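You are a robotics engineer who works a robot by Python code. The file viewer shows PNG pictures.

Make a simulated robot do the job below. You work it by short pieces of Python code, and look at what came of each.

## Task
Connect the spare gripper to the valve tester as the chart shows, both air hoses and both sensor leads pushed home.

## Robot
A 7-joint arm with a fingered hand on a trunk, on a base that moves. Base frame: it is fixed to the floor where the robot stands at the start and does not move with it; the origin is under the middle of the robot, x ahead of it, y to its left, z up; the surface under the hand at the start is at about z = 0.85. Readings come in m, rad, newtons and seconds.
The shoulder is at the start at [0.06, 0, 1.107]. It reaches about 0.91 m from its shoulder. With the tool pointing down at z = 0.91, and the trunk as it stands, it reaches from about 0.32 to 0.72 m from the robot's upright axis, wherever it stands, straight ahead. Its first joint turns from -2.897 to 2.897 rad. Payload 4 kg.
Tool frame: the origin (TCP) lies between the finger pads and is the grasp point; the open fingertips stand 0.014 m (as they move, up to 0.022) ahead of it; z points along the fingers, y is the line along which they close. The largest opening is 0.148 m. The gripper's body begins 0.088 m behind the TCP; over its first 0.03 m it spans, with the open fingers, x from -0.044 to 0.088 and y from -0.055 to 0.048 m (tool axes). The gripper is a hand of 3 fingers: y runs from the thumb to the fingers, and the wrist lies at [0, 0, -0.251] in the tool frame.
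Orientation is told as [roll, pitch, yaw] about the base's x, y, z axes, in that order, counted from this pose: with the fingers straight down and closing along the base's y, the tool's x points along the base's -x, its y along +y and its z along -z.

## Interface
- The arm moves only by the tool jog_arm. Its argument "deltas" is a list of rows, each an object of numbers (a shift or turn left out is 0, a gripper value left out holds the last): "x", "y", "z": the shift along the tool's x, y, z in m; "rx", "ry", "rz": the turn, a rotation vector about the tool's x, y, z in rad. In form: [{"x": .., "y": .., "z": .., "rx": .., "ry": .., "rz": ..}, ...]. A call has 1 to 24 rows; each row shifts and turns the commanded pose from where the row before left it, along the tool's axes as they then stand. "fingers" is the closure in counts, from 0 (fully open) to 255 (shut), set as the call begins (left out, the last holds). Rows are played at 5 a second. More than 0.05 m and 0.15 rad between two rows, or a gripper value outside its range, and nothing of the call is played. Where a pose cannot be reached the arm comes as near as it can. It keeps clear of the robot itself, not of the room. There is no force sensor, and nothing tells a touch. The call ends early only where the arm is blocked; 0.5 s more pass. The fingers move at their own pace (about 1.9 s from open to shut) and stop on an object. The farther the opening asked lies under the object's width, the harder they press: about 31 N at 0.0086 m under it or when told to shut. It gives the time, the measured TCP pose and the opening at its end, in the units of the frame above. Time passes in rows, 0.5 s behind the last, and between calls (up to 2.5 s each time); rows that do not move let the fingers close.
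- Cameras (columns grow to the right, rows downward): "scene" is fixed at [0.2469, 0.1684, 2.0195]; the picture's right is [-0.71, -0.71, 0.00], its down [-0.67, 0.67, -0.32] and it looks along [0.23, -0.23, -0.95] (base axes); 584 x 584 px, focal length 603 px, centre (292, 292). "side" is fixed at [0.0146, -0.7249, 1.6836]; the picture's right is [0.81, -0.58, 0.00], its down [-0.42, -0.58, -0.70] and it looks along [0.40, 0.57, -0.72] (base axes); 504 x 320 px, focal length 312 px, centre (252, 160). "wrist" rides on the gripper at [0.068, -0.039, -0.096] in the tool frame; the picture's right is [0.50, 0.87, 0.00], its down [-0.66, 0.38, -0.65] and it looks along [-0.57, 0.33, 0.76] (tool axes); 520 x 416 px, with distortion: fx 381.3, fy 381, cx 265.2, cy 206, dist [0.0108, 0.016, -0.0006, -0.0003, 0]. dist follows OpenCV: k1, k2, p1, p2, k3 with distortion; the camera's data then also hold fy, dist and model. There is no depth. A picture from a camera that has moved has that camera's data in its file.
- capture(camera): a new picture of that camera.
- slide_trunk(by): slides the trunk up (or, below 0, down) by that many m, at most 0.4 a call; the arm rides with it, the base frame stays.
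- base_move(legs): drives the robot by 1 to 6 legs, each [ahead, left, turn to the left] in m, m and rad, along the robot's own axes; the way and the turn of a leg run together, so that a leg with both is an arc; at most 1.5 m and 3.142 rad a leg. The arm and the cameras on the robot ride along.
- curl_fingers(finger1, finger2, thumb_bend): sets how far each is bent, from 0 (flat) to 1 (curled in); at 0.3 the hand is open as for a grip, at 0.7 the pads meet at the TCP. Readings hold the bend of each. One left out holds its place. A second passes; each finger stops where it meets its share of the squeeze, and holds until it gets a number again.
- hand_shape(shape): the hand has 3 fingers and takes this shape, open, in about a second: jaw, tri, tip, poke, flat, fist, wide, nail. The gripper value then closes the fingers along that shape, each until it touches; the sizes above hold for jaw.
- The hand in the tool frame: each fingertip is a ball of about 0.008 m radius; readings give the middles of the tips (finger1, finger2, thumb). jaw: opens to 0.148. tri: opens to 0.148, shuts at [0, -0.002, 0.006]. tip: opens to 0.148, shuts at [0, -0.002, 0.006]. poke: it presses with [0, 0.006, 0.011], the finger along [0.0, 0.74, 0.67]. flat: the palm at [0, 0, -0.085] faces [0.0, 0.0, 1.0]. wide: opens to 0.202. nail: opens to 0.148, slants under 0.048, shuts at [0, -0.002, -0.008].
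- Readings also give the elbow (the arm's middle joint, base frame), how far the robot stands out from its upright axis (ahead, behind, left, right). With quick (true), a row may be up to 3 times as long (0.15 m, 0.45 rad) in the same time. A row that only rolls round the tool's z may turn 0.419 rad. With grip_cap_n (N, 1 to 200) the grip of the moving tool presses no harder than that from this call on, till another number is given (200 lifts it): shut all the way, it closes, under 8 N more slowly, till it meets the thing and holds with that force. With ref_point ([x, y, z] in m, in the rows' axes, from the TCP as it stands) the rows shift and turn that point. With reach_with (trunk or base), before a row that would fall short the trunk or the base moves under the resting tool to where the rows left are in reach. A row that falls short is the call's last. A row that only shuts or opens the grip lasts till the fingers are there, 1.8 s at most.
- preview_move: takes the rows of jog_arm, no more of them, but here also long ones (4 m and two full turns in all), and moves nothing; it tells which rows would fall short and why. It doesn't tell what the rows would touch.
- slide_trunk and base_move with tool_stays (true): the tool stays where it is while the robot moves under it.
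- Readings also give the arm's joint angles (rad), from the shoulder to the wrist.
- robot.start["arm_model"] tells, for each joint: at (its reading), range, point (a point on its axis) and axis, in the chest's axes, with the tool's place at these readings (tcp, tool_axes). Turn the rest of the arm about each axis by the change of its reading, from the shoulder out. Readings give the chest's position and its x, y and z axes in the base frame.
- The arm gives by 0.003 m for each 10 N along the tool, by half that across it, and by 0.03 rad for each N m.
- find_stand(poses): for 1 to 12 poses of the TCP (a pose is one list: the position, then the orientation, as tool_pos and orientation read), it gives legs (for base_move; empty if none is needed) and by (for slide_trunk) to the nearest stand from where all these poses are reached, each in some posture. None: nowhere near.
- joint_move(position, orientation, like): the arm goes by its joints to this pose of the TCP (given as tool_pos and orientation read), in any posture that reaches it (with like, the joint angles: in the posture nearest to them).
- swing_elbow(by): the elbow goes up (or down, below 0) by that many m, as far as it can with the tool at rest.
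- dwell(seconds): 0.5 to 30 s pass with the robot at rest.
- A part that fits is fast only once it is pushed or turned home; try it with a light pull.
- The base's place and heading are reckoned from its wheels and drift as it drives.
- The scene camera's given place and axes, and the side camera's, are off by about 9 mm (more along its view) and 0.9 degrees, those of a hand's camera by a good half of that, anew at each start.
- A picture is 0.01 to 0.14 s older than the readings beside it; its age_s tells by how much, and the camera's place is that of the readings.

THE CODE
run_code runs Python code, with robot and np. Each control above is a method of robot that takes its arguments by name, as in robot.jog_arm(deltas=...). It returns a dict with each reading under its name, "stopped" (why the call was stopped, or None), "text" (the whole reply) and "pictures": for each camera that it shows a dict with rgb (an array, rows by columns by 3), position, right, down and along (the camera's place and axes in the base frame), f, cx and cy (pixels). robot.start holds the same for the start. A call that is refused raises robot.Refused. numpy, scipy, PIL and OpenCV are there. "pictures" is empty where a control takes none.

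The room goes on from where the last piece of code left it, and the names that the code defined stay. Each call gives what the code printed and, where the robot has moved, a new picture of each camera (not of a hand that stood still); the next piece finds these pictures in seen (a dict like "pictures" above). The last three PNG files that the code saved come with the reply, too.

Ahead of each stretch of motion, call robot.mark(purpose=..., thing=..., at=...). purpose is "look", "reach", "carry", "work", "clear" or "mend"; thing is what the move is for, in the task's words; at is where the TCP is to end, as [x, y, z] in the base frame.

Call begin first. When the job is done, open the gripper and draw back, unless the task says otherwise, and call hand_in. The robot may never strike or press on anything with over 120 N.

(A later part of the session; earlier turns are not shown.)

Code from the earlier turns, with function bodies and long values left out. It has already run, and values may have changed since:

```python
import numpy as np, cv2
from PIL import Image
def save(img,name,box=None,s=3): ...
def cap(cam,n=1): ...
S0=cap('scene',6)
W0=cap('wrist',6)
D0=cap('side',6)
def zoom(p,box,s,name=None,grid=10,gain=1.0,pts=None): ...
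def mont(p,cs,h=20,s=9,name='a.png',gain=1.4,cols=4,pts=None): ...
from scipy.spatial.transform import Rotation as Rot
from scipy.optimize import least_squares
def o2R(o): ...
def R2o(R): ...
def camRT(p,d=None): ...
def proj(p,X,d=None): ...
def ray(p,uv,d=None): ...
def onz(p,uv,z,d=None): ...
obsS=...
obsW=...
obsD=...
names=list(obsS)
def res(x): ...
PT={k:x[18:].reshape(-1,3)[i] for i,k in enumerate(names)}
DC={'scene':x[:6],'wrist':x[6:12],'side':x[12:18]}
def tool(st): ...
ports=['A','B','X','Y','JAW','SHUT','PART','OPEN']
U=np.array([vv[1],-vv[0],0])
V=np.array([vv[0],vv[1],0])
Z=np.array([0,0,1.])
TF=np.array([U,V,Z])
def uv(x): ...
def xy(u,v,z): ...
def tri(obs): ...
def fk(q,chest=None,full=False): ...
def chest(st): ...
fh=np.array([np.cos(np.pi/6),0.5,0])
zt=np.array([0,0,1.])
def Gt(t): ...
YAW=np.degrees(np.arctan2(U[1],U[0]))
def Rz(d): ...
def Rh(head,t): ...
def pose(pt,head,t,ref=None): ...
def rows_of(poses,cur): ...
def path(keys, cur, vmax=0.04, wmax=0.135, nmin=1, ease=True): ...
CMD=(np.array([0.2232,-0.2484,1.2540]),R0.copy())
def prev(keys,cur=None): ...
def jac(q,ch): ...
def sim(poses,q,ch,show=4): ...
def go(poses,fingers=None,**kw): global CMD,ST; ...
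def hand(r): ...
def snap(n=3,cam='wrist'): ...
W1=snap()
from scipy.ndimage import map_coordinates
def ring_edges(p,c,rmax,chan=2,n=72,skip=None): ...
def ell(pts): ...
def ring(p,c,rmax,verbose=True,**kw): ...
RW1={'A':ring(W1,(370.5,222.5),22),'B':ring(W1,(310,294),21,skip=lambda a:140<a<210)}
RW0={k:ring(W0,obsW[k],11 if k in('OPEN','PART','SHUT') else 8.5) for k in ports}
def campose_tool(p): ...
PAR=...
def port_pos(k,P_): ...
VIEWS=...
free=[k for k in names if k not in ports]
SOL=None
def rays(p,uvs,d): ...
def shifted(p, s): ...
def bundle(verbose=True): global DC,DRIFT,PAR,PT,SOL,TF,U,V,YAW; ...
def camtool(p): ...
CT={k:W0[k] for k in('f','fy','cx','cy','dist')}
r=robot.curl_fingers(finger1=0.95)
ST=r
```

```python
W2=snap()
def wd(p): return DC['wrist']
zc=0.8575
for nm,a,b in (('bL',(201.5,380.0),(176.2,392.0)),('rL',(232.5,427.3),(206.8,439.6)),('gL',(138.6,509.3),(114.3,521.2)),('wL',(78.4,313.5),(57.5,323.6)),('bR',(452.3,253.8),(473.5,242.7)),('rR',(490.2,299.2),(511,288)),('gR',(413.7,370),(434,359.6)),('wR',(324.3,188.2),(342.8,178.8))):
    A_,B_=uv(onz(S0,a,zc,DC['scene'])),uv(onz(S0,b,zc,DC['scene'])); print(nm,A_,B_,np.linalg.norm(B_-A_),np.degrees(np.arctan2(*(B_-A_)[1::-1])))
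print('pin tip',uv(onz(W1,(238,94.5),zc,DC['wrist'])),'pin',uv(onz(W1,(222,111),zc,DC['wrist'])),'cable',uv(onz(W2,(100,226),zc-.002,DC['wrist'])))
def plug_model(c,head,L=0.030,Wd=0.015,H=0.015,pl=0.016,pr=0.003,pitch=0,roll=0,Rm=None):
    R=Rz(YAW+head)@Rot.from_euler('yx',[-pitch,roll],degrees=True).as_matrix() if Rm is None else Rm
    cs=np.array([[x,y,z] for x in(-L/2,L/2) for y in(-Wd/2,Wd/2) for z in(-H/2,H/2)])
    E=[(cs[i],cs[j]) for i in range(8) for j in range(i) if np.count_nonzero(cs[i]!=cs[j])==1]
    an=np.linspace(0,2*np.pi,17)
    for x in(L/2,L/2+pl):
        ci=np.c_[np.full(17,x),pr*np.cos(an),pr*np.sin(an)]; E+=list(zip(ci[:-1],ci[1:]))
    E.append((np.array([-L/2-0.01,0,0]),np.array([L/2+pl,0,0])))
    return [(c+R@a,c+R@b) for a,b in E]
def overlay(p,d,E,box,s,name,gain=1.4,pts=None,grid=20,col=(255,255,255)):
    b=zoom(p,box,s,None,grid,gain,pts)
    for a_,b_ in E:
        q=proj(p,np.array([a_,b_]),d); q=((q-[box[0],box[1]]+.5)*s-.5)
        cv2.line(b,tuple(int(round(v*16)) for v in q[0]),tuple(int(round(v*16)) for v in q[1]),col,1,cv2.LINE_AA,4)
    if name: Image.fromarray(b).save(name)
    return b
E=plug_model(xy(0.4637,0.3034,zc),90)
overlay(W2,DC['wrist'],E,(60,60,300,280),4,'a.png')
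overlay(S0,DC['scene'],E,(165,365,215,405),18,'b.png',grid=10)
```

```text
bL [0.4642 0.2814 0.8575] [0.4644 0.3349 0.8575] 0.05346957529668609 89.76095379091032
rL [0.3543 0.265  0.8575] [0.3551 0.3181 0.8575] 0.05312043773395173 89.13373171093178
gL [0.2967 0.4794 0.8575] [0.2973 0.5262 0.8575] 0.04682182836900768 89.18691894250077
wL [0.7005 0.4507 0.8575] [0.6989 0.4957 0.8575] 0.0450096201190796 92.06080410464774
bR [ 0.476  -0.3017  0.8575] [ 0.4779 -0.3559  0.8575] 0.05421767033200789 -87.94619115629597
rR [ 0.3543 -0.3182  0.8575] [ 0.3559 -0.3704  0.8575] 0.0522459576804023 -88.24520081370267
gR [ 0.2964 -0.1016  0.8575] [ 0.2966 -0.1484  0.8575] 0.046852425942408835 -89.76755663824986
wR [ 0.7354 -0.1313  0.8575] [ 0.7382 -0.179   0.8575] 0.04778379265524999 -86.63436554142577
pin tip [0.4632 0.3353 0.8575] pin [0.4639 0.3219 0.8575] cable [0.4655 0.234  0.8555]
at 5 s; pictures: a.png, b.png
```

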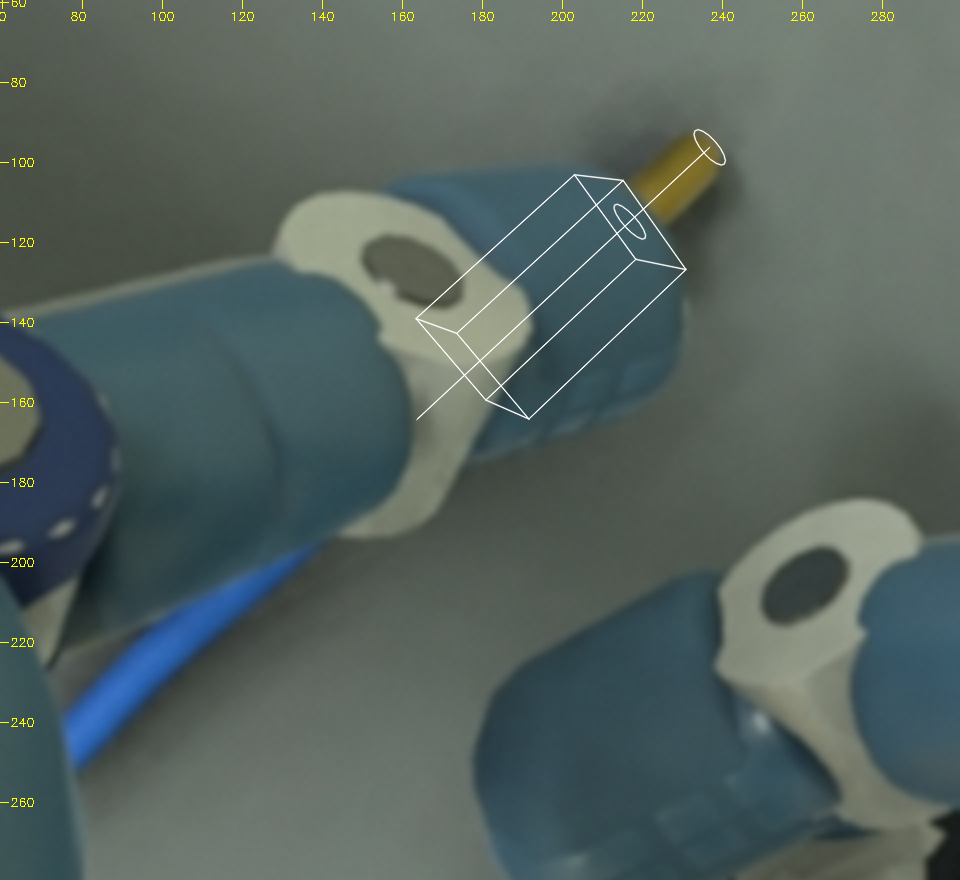

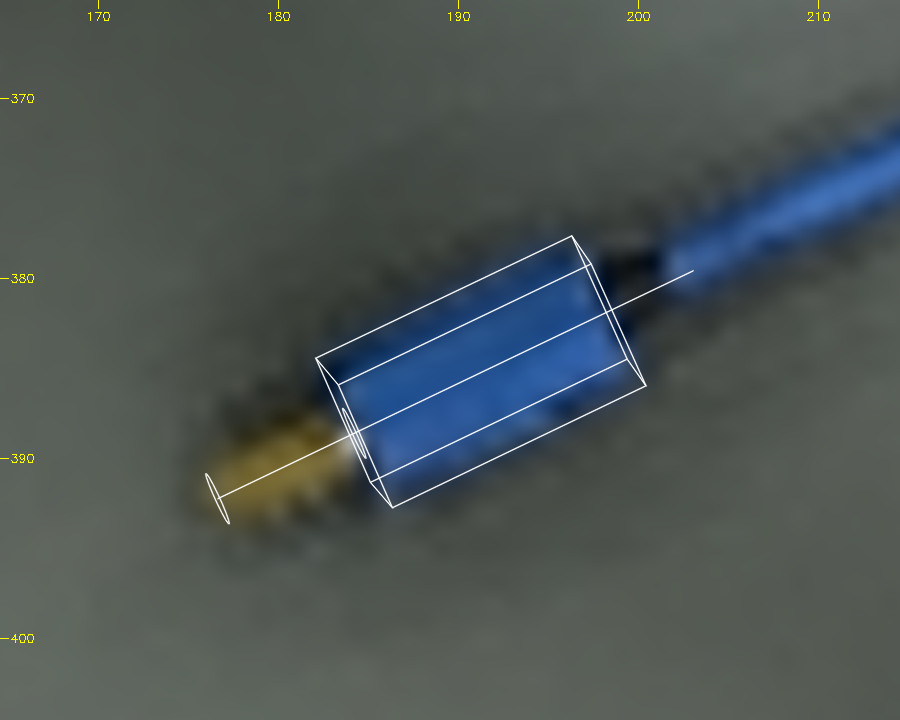

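```python
def cam_to_tool(p):
    Rc,t=camRT(p); Rct,tt=camRT(CT); R=Rc@Rct.T; return t-R@tt,R
def meas(r=None,p=None):
    r=r or ST; p=p or robot.capture(camera='wrist')['pictures']['wrist']
    a,Ra=tool(r); b,Rb=cam_to_tool(p)
    return (a+b)/2,Rot.from_matrix([Ra,Rb]).mean().as_matrix()
def rebase(g=0.6,show=True):
    global CMD
    p,R=meas(); e=p-CMD[0]; w=Rot.from_matrix(R@CMD[1].T).as_rotvec()
    if show: print('rebase mm',np.round(uv(e)*1e3,1),'rot',TF@w)
    CMD=(CMD[0]+g*e,Rot.from_rotvec(g*w).as_matrix()@CMD[1])
for w in (W0,W1,W2): print(camtool(w)[0], uv(cam_to_tool(w)[0]),uv(tool(w['st'])[0]))
rebase(1.0)
TT=38
grasp=pose(xy(0.4637,0.3034-0.004,0.8595),90,TT)
pre=(grasp[0]-grasp[1][:,2]*0.032,grasp[1])
robot.mark(purpose='reach',thing='blue air hose, left plug',at=[float(a) for a in grasp[0]])
r=go(path([pre],CMD,vmax=0.02)); hand(r)
W3=snap(); rebase()
overlay(W3,DC['wrist'],E,(160,40,400,280),5,'a.png')
zoom(W3,(200,50,340,190),8,'b.png',10,1.5)
```

```text
[ 0.0679 -0.0404 -0.0981] [ 0.2911 -0.1643  1.2548] [ 0.2909 -0.163   1.2532]
[ 0.0664 -0.0396 -0.0966] [0.4537 0.2854 0.9564] [0.4535 0.2866 0.9572]
[ 0.0663 -0.0395 -0.0969] [0.4538 0.2858 0.956 ] [0.4536 0.2871 0.9567]
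rebase mm [-2.5  0.6  1.2] rot [ 0.0003 -0.001   0.0021]
t 6.1 stopped None tcp [0.4655 0.2818 0.8945] err mm [ 1.8 -1.1 -0.3] rot [0.0075 0.0028 0.001 ] q [0.108, 0.646, 0.047, 1.979, 1.148, 0.688, -1.251]
width 0.0322 bend [0.95, 0.62, 0.36] tips [[-0.0168, -0.0103, -0.0363], [-0.0191, 0.0112, 0.0055], [-0.0001, -0.0231, 0.0058]]
rebase mm [ 0.8 -0.9 -0.7] rot [0.007  0.0035 0.0007]
at 6 s; pictures: scene, wrist, side, a.png, b.png
```

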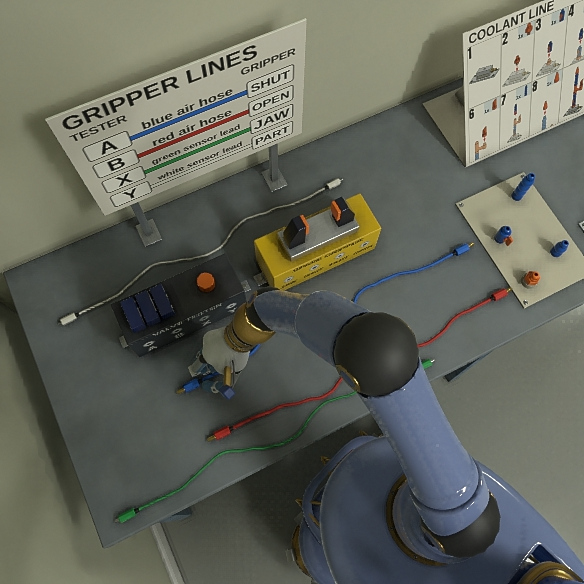

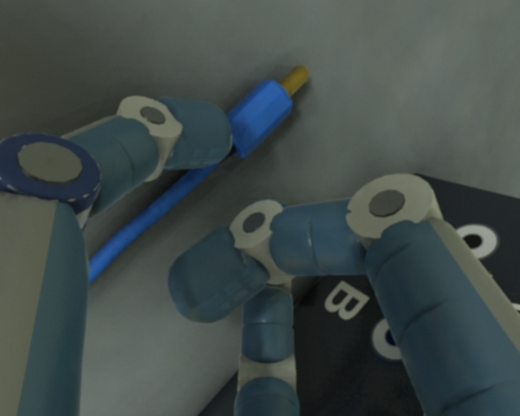

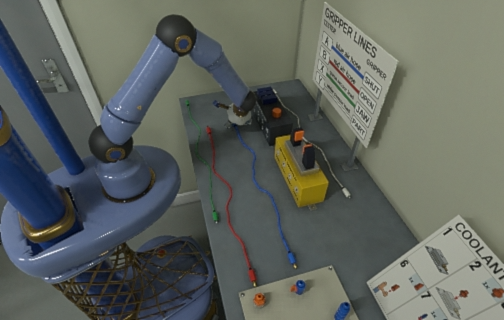

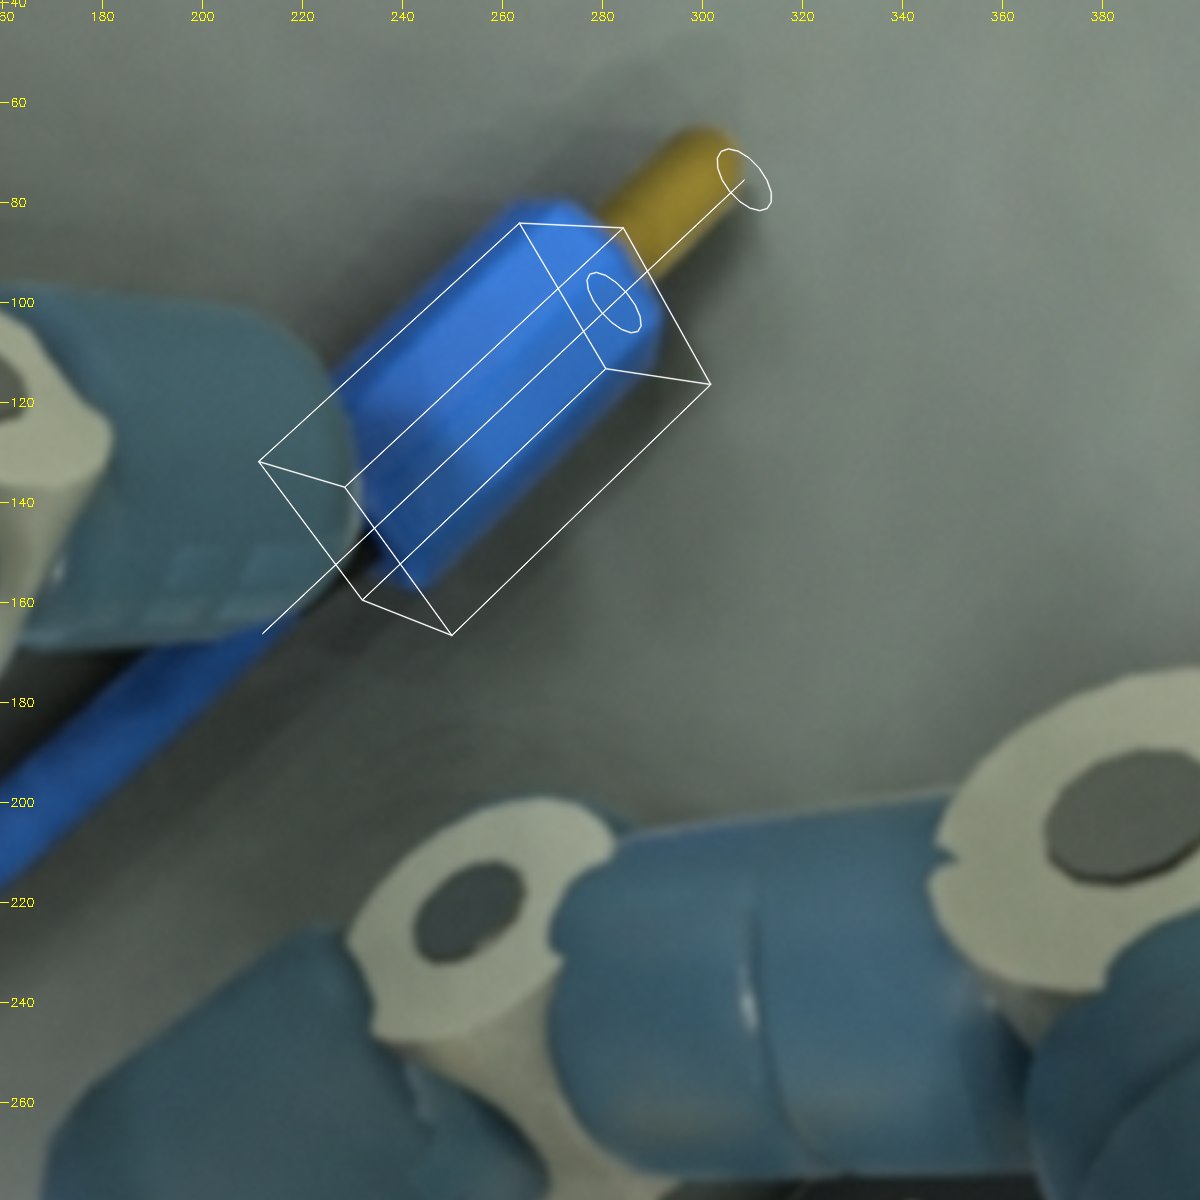

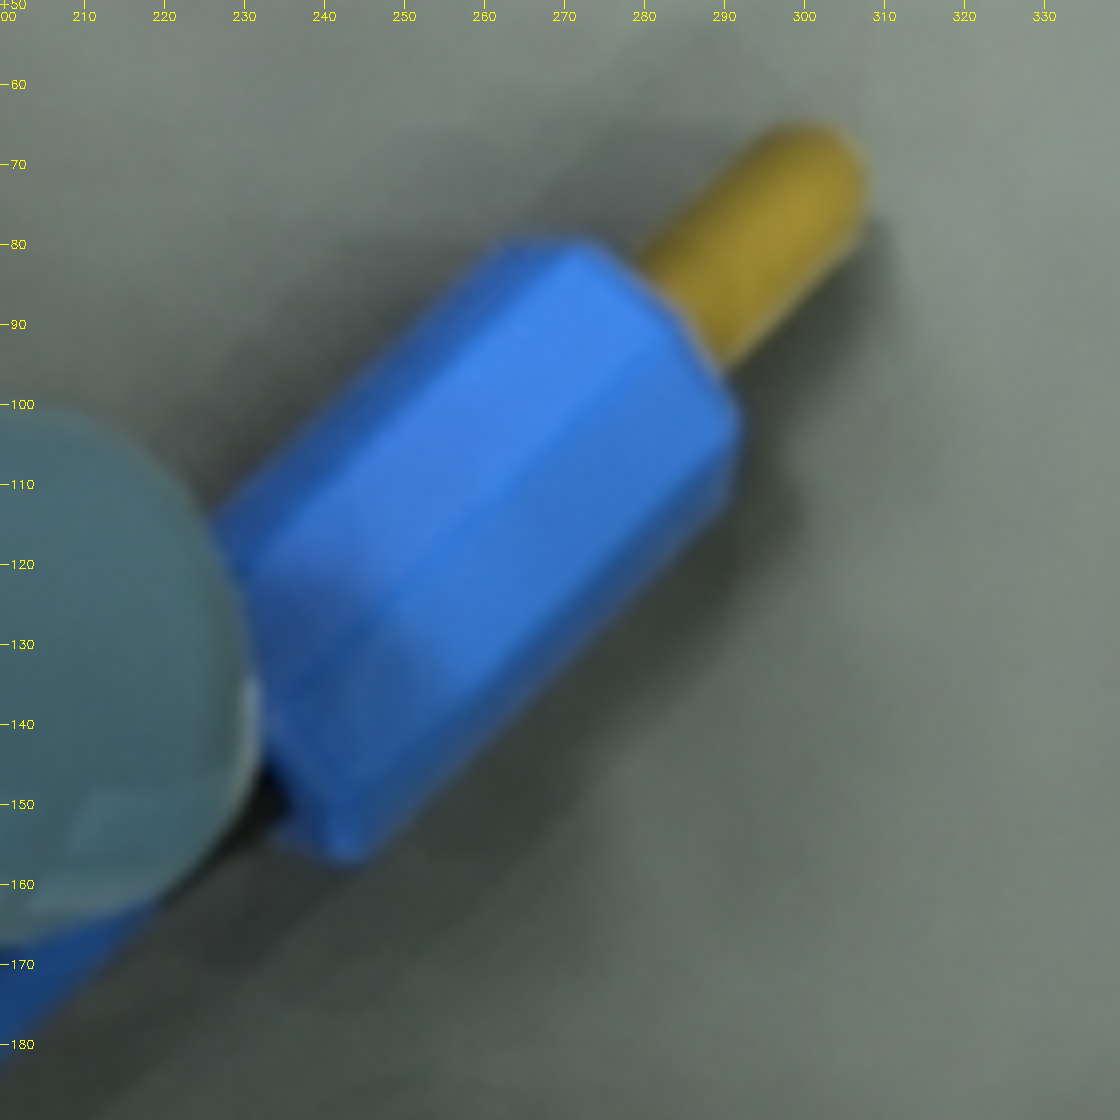

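```python
ims=[zoom(w,(0,70,330,416),2,None,50,1.4) for w in (W1,W2,W3)]
Image.fromarray(np.hstack(ims)).save('a.png')
def octa(c,Rm,L=0.030,AF=0.015,pl=0.016,pr=0.0035):
    an=(np.arange(9)+.5)*np.pi/4; rr=AF/2/np.cos(np.pi/8); E=[]
    f=np.c_[np.full(9,L/2),rr*np.cos(an),rr*np.sin(an)]; b=f-[L,0,0]
    E+=list(zip(f[:-1],f[1:]))+list(zip(b[:-1],b[1:]))+list(zip(f[:-1],b[:-1]))
    a2=np.linspace(0,2*np.pi,17); ci=np.c_[np.full(17,L/2+pl-pr),pr*np.cos(a2),pr*np.sin(a2)]; E+=list(zip(ci[:-1],ci[1:]))
    E.append((np.array([L/2,0,0]),np.array([L/2+pl,0,0])))
    return [(c+Rm@a,c+Rm@b_) for a,b_ in E]
def Rp(head,pitch=0,roll=0): return Rz(YAW+head)@Rot.from_euler('y',-pitch,degrees=True).as_matrix()@Rot.from_euler('x',roll,degrees=True).as_matrix()
# vertices seen: front ring and rear
def vert(i,x,AF): a=(i+.5)*np.pi/4; rr=AF/2/np.cos(np.pi/8); return np.array([x,rr*np.cos(a),rr*np.sin(a)])
ob=[(-1,1,(262.5,79.7)),(0,1,(272.8,79.5)),(1,1,(284.5,88.5)),(2,1,(292.3,101.5)),(3,1,(290.3,112.5)),(3,-1,(245,157.7)),(2,-1,(241,152))]
def f(x):
    u,v,hd,L,AF,ro=x; c=xy(u,v,PAR['zt']+AF/2); Rm=Rp(hd,0,ro)
    return np.concatenate([proj(W3,c+Rm@vert(i,s*L/2,AF),DC['wrist'])-q for i,s,q in ob])
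s_=least_squares(f,[0.463,0.303,90,0.03,0.015,0],x_scale=[.001,.001,1,.001,.001,1]); print(s_.x,s_.fun)
u,v,hd,L,AF,ro=s_.x
overlay(W3,DC['wrist'],octa(xy(u,v,PAR['zt']+AF/2),Rp(hd,0,ro),L,AF),(200,50,340,190),8,'b.png')
```

```text
[ 0.461   0.3035 90.7047  0.0282  0.0155 -2.4259] [ 0.7343 -0.1039 -1.1486 -0.2538 -0.4581  0.5041 -0.0195  1.1134  1.1125 -1.1783 -1.5174  0.6096  1.3265 -0.7184]
at 6 s; pictures: a.png, b.png
```

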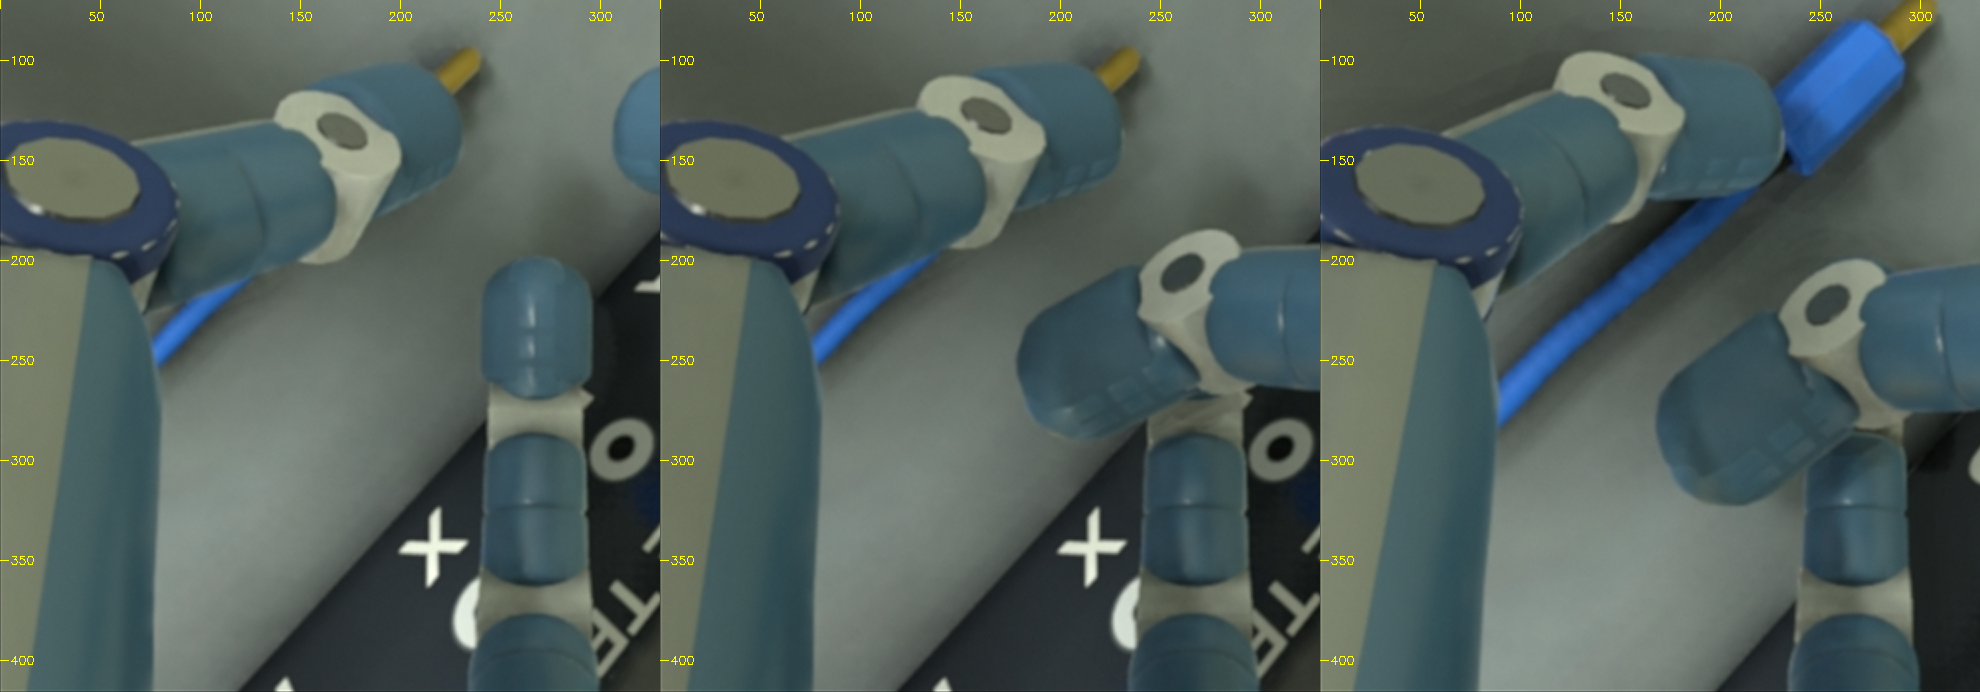

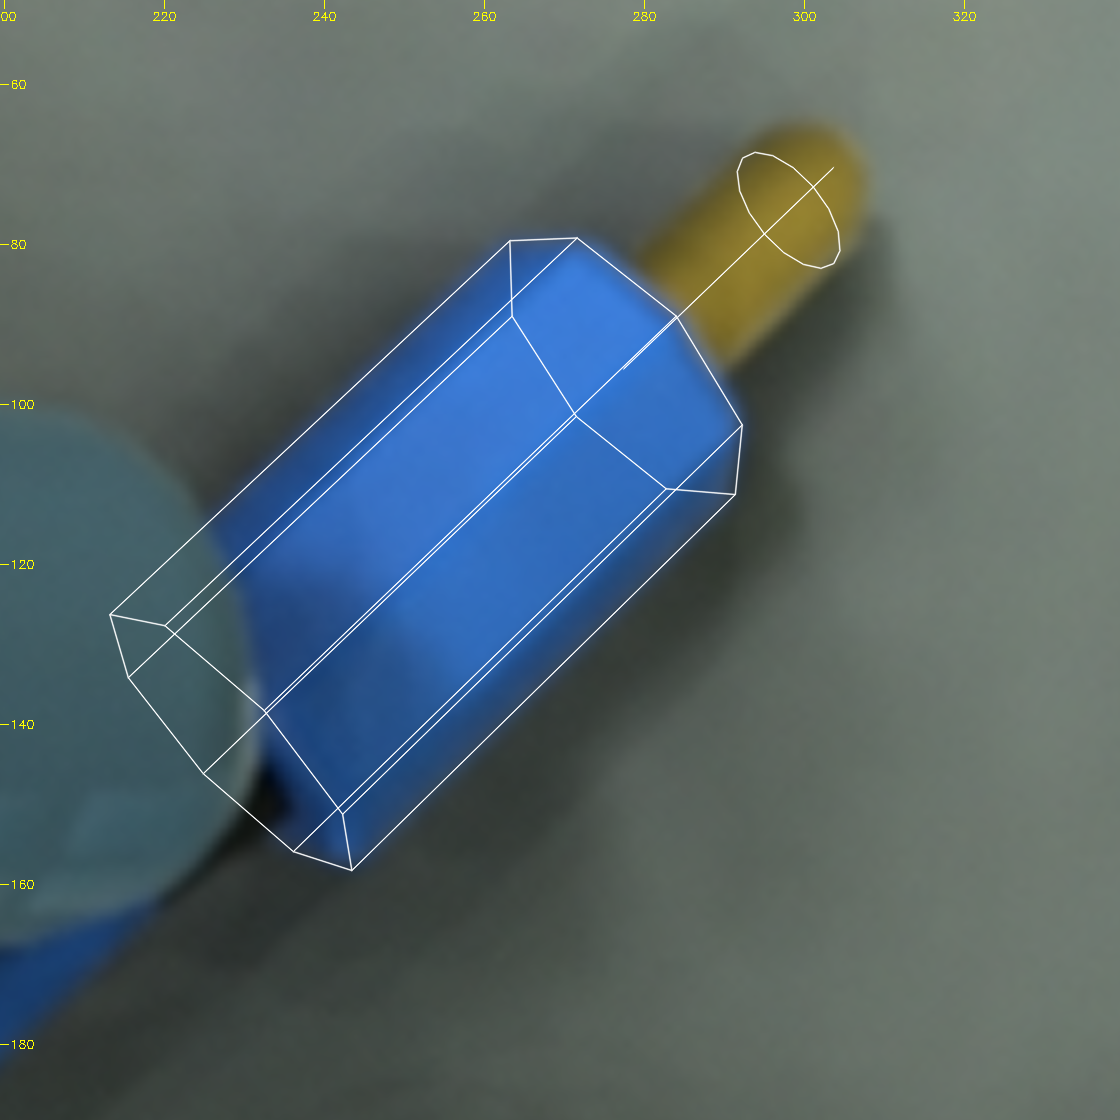

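```python
r=robot.curl_fingers(finger2=0.615,thumb_bend=0.615); ST=r; hand(r)
W4=snap()
```

```text
width 0.026 bend [0.95, 0.61, 0.62] tips [[-0.0168, -0.0103, -0.0363], [-0.0208, 0.0127, 0.0066], [-0.0002, -0.0179, 0.0003]]
at 7 s; pictures: scene, wrist, side
```

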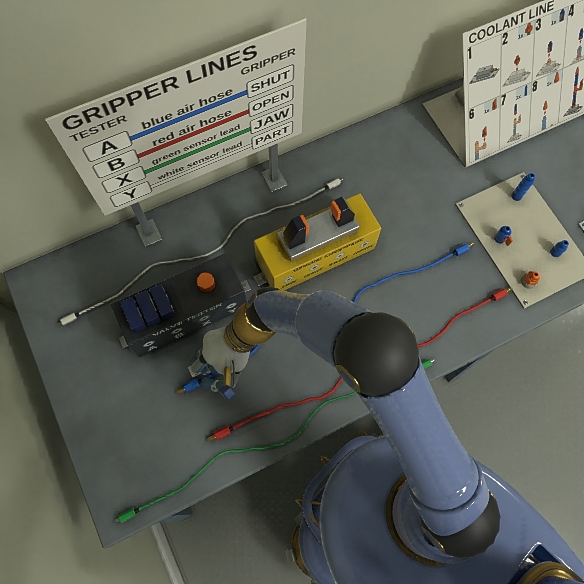

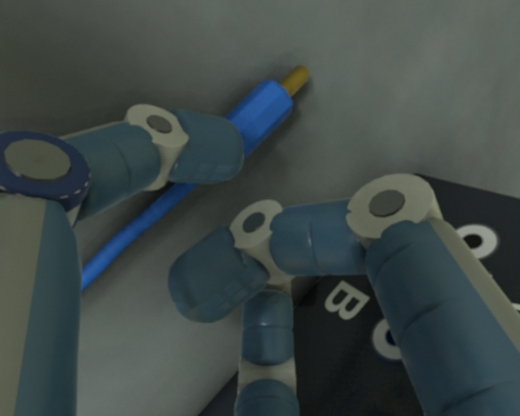

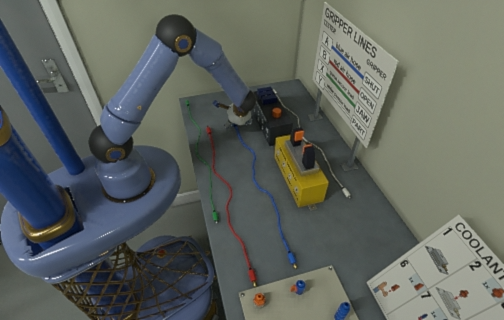

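```python
r=robot.dwell(seconds=1.0); ST=r; hand(r)
W5=snap()
ims=[zoom(w,(0,70,330,416),2,None,50,1.4) for w in (W1,W4,W5)]
Image.fromarray(np.hstack(ims)).save('a.png')
```

```text
width 0.0255 bend [0.95, 0.61, 0.62] tips [[-0.0168, -0.0103, -0.0363], [-0.0208, 0.0127, 0.0066], [0.0006, -0.0171, -0.0001]]
at 8 s; pictures: scene, wrist, side, a.png
```

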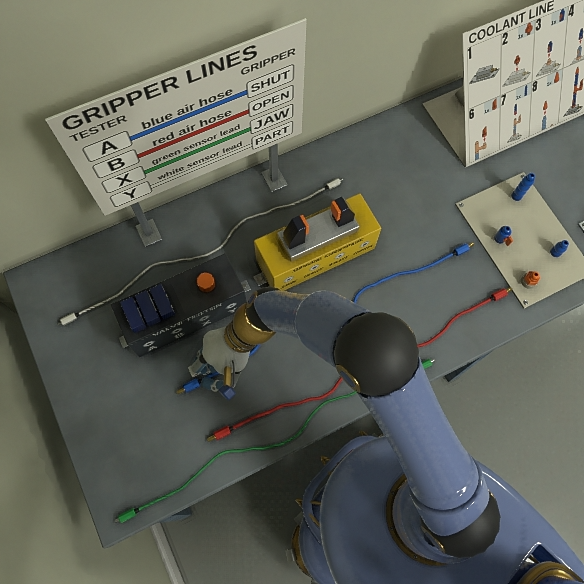

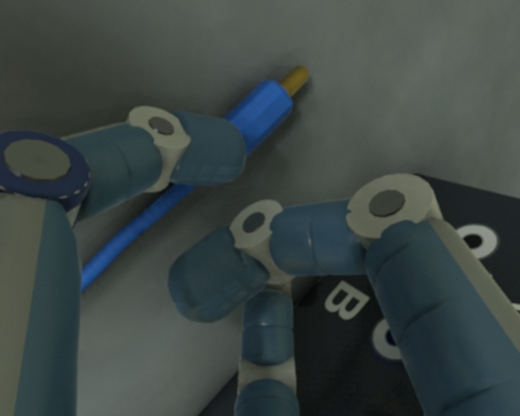

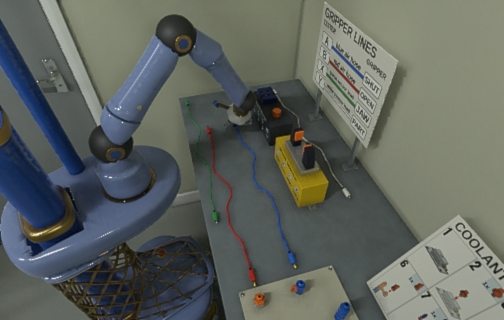

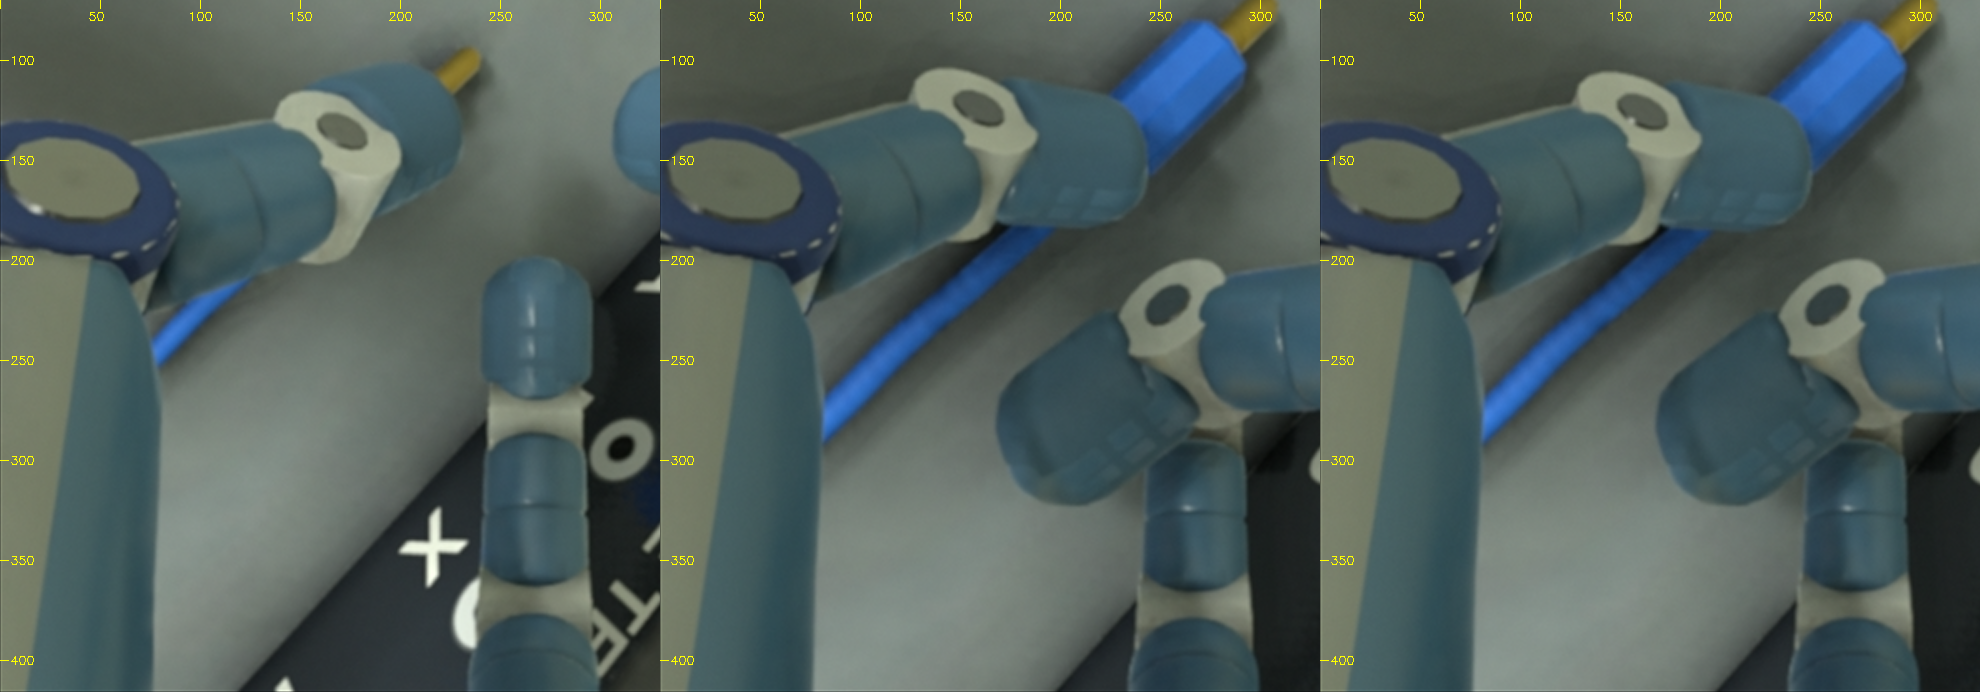

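```python
zoom(W3,(360,160,520,380),5,'a.png',10,1.8)
zoom(W1,(205,80,255,130),16,'b.png',5,1.6)
zoom(W3,(270,55,320,105),16,'c.png',5,1.6)
```

```text
at 8 s; pictures: a.png, b.png, c.png
```

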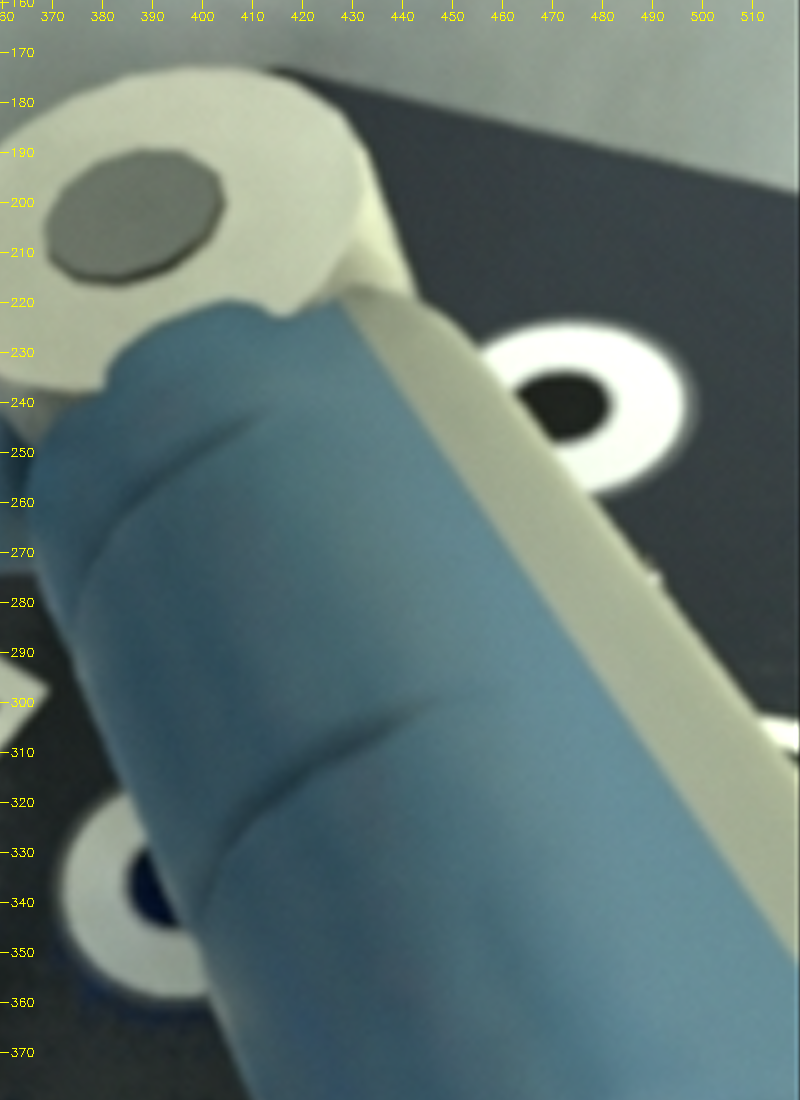

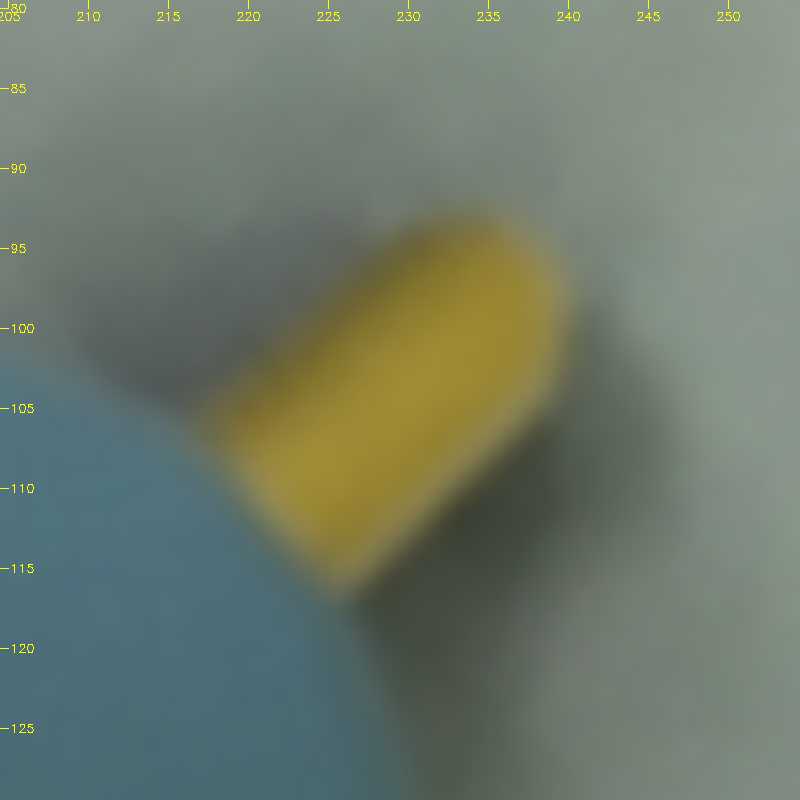

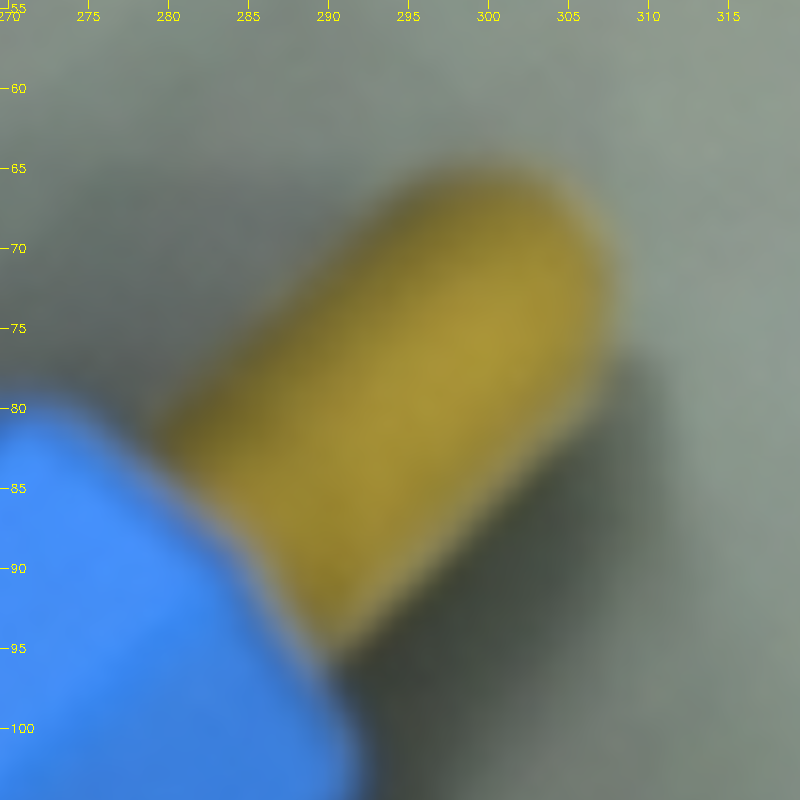

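```python
RW3={'A':ring(W3,(472,241),30,skip=lambda a:60<a<225),'B':ring(W3,(394.5,335.5),28,skip=lambda a:not(95<a<225))}
PT['pin1']=xy(0.462,0.331,0.858); free.append('pin1')
VIEWS[3]['pts']['pin1']=(233.2,99.5)
VIEWS.append(dict(p=W3,cam='wrist',pts=dict(pin1=(299.3,73.7),tBFL=(415.2,172.5)),rings=RW3,sig=.7,stand=0))
import inspect
EXTRA=lambda P_,X:[(P_['sp']-0.058)/0.0002,(P_['Ro']-0.010)/0.0001,(X['pin1'][2]-P_['zt']-0.0078)/0.0004,(P_['zt']-0.85)/0.003]
def bundle(verbose=True):
    global PAR,DC,PT,SOL,U,V,TF,YAW,DRIFT
    pk=list(PAR); wv=[v for v in VIEWS if v['cam']=='wrist']; ns=max(v['stand'] for v in wv)
    while len(DRIFT)<=ns: DRIFT.append(DRIFT[-1].copy())
    x0=np.r_[[PAR[k] for k in pk],DC['scene'],DC['side'],DC['wrist'],np.concatenate([v.get('n',np.zeros(6)) for v in wv]),np.concatenate([PT[k] for k in free]),np.concatenate([np.zeros(0)]+DRIFT[1:])]
    def unpack(x):
        P_=dict(zip(pk,x)); i=len(pk); D={'scene':x[i:i+6],'side':x[i+6:i+12],'wrist':x[i+12:i+18]}; i+=18
        N=x[i:i+6*len(wv)].reshape(-1,6); i+=6*len(wv); X=dict(zip(free,x[i:i+3*len(free)].reshape(-1,3))); i+=3*len(free)
        for k in ports: X[k]=port_pos(k,P_)
        return P_,D,N,X,[np.zeros(3)]+list(x[i:].reshape(-1,3))
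    def res(x,rep=False):
        P_,D,N,X,DR=unpack(x); r=[]; j=0; n=np.array([np.cos(P_['yaw']),np.sin(P_['yaw']),0])
        for v in VIEWS:
            d=D[v['cam']]; p=v['p']; r0=len(r)
            if v['cam']=='wrist':
                if 'tips' in v:
                    T=np.array(p['st']['fingertips']); T=T+P_['fo']*np.c_[T[:,:2]/np.linalg.norm(T[:,:2],axis=1)[:,None],np.zeros(3)]+[0,0,P_['fz']]
                    for i,q in v['tips'].items(): r+=list((proj(CT,T[i],d)-q)/2.5)
                d=d+N[j]; r+=list(N[j,:3]/0.0005)+list(N[j,3:]/0.0012); j+=1
                if v['stand']: p=shifted(p,DR[v['stand']])
            ks=list(v.get('pts',{}))
            if ks: r+=list(((proj(p,np.array([X[k] for k in ks]),d)-np.array([v['pts'][k] for k in ks]))/v['sig']).ravel())
            for k,g in v.get('rings',{}).items():
                t,vs=rays(p,g['po'][::3],d); s=((X[k]-t)@n)/(vs@n); H=t+vs*s[:,None]
                r+=list((np.linalg.norm(H-X[k],axis=1)-P_['Ro'])/(s.mean()/381*0.9))
            if rep: print(v['cam'],'rms %.2f'%np.sqrt(np.mean(np.square(r[r0:]))),end='; ')
        for c,s in (('scene',1),('wrist',.55),('side',1)): r+=list(D[c][:3]/(0.006*s))+list(D[c][3:]/(0.009*s))
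        r+=[(X[k][2]-P_['zt'])/0.001 for k in ('gBFL','gBFR','tBFR','tBFL')]
        r+=[(X[k][2]-P_['zt']-P_['hp'])/0.0007 for k in ('bL','rL','gL','bR','rR','gR','wR')]
        r+=[(P_['hp']-0.008)/0.001,(P_['fo']-0.001)/0.002,P_['fz']/0.002,(P_['ut']-P_['ug'])/0.001]+EXTRA(P_,X)
        for a,b in zip(DR[:-1],DR[1:]): r+=list((b-a)/[0.02,0.02,0.03])
        return np.array(r)
    sol=least_squares(res,x0,x_scale=0.001,loss='soft_l1',f_scale=2,max_nfev=25); SOL=sol
    PAR,DC,N,PT,DRIFT=unpack(sol.x)
    for v,nn in zip(wv,N): v['n']=nn
    YAW=np.degrees(PAR['yaw']); U=np.array([np.cos(PAR['yaw']),np.sin(PAR['yaw']),0]); V=np.cross(Z,U); TF=np.array([U,V,Z])
    if verbose:
        res(sol.x,True); sd=np.sqrt(np.diag(np.linalg.pinv(sol.jac.T@sol.jac)))
        print(); print({k:(round(float(PAR[k]),4),round(float(s),4)) for k,s in zip(pk,sd)}); print('wrist',DC['wrist'],'sd',sd[len(pk)+12:len(pk)+18]); print('noise',N[-2:]); print('drift',DRIFT)
bundle()
dW=DC['wrist']+VIEWS[-1]['n']
def f(x):
    u,v,hd,L,AF,ro=x; c=xy(u,v,PAR['zt']+AF/2); Rm=Rp(hd,0,ro)
    return np.concatenate([proj(W3,c+Rm@vert(i,s*L/2,AF),dW)-q for i,s,q in ob])
s_=least_squares(f,[0.463,0.303,90,0.03,0.015,0],x_scale=[.001,.001,1,.001,.001,1]); print(s_.x,uv(PT['bL']),uv(PT['pin1']))
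```

```text
in [471.0678 241.2204] [14.6 21.1 79.3] 0.09 out [471.9617 241.7207] [34.5 48.7 83.7] 0.09 38
in [393.7147 336.2117] [17.3 18.   5.3] 0.13 out [395.6508 337.1948] [43.6 47.1 86. ] 0.07 25
scene rms 0.38; side rms 0.61; wrist rms 0.46; wrist rms 0.36; wrist rms 0.50; 
{'yaw': (-0.3278, 0.0033), 'ut': (0.562, 0.0015), 'ug': (0.562, 0.0014), 'vt': (0.2564, 0.0021), 'vg': (-0.0433, 0.0021), 'sp': (0.0579, 0.0001), 'zp': (0.9036, 0.0021), 'zt': (0.8495, 0.0022), 'Ro': (0.0101, 0.0001), 'hp': (0.0081, 0.0007), 'fo': (0.002, 0.0007), 'fz': (0.0009, 0.0016)}
wrist [-0.0009  0.0044  0.0052  0.004  -0.0024 -0.0076] sd [0.0006 0.0011 0.0025 0.0022 0.0021 0.003 ]
noise [[-0.0004 -0.0007 -0.0001  0.0007 -0.0006 -0.0006]
 [ 0.0006  0.001   0.     -0.0009  0.0004  0.0002]]
drift [array([0., 0., 0.])]
[ 0.4625  0.3039 90.6374  0.0284  0.0156 -2.4278] [0.4622 0.3042 0.8577] [0.462  0.3319 0.8573]
at 8 s; pictures: none, as the robot has not moved
```

```python
Tt=np.array([0,-0.0175,0.0]); Tf=np.array([-0.0152,0.0088,0.0062])
def Gt(t):
    t=np.radians(t); up0=fh*np.sin(t)-zt*np.cos(t); L_=(Tt-Tf)/np.linalg.norm(Tt-Tf); F=np.cross(L_,up0); F/=np.linalg.norm(F)
    return np.array([F,L_,np.cross(F,L_)]).T
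PIN=(Tt+Tf)/2; TT=33
def tool_from(p,n=None):
    Rc,t=camRT(p,n); Rct,tt=camRT(CT); R=Rc@Rct.T; return t-R@tt,R
CMD=tool_from(W3,VIEWS[-1]['n']); print(uv(CMD[0]))
r=robot.curl_fingers(finger2=0.62,thumb_bend=0.59); ST=r; hand(r)
grasp=pose(xy(0.4625,0.304-0.0035,PAR['zt']+0.0100),90.5,TT)
mid=(grasp[0]+[0,0,0.012]-0.003*V,grasp[1])
T=np.array(r['fingertips']); print('tips at grasp',[uv(grasp[0]+grasp[1]@a) for a in T])
print(prev([mid,grasp]))
```

```text
[0.4645 0.2821 0.8944]
width 0.0262 bend [0.95, 0.62, 0.61] tips [[-0.0168, -0.0103, -0.0363], [-0.0199, 0.0119, 0.0056], [0.0009, -0.0196, 0.0006]]
tips at grasp [array([0.4543, 0.27  , 0.8856]), array([0.4828, 0.2977, 0.8595]), array([0.4449, 0.3007, 0.8585])]
every row is in reach
fingertips at the last pose, as now bent (base frame): [[0.519, 0.11, 0.885], [0.554, 0.127, 0.859], [0.519, 0.141, 0.858]]
at 9 s; pictures: scene, wrist, side
```

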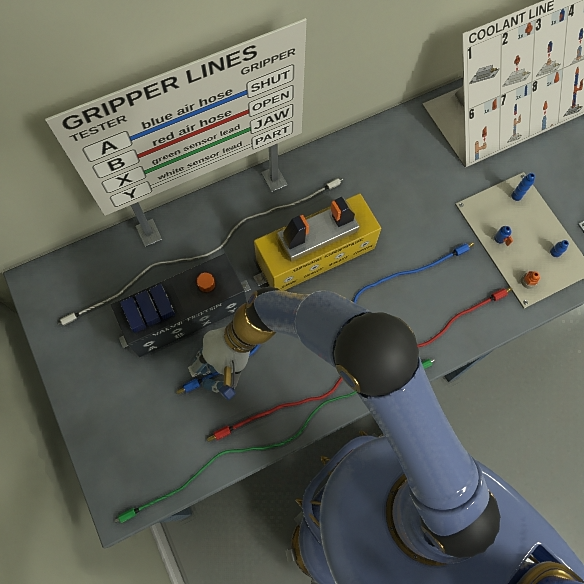

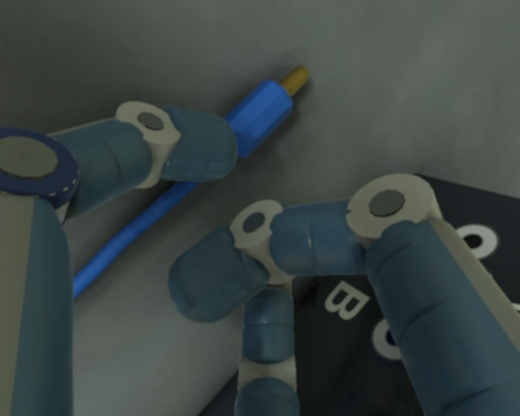

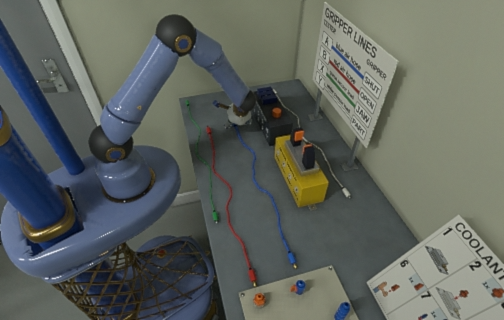

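```python
robot.mark(purpose='reach',thing='blue air hose, left plug',at=[float(a) for a in grasp[0]])
r=go(path([mid,grasp],CMD,vmax=0.008,wmax=0.06)); hand(r)
W6=snap(); p,R=meas(); T=np.array(r['fingertips']); print('tips',[uv(p+R@a) for a in T])
Ep=octa(xy(0.4625,0.304,PAR['zt']+0.0078),Rp(90.5),0.029,0.0156,0.018,0.004)
overlay(W6,DC['wrist'],Ep,(160,60,400,280),5,'a.png')
```

```text
t 10.6 stopped None tcp [0.4629 0.3077 0.8673] err mm [1.1 1.6 0.4] rot [-0.0053 -0.0047 -0.0036] q [0.056, 0.637, 0.159, 2.114, 1.672, 0.346, -1.691]
width 0.0262 bend [0.95, 0.62, 0.61] tips [[-0.0168, -0.0103, -0.0363], [-0.0199, 0.0119, 0.0056], [0.0009, -0.0196, 0.0006]]
tips [array([0.4549, 0.2719, 0.8866]), array([0.4836, 0.2993, 0.8604]), array([0.4457, 0.3024, 0.8593])]
at 11 s; pictures: scene, wrist, side, a.png
```

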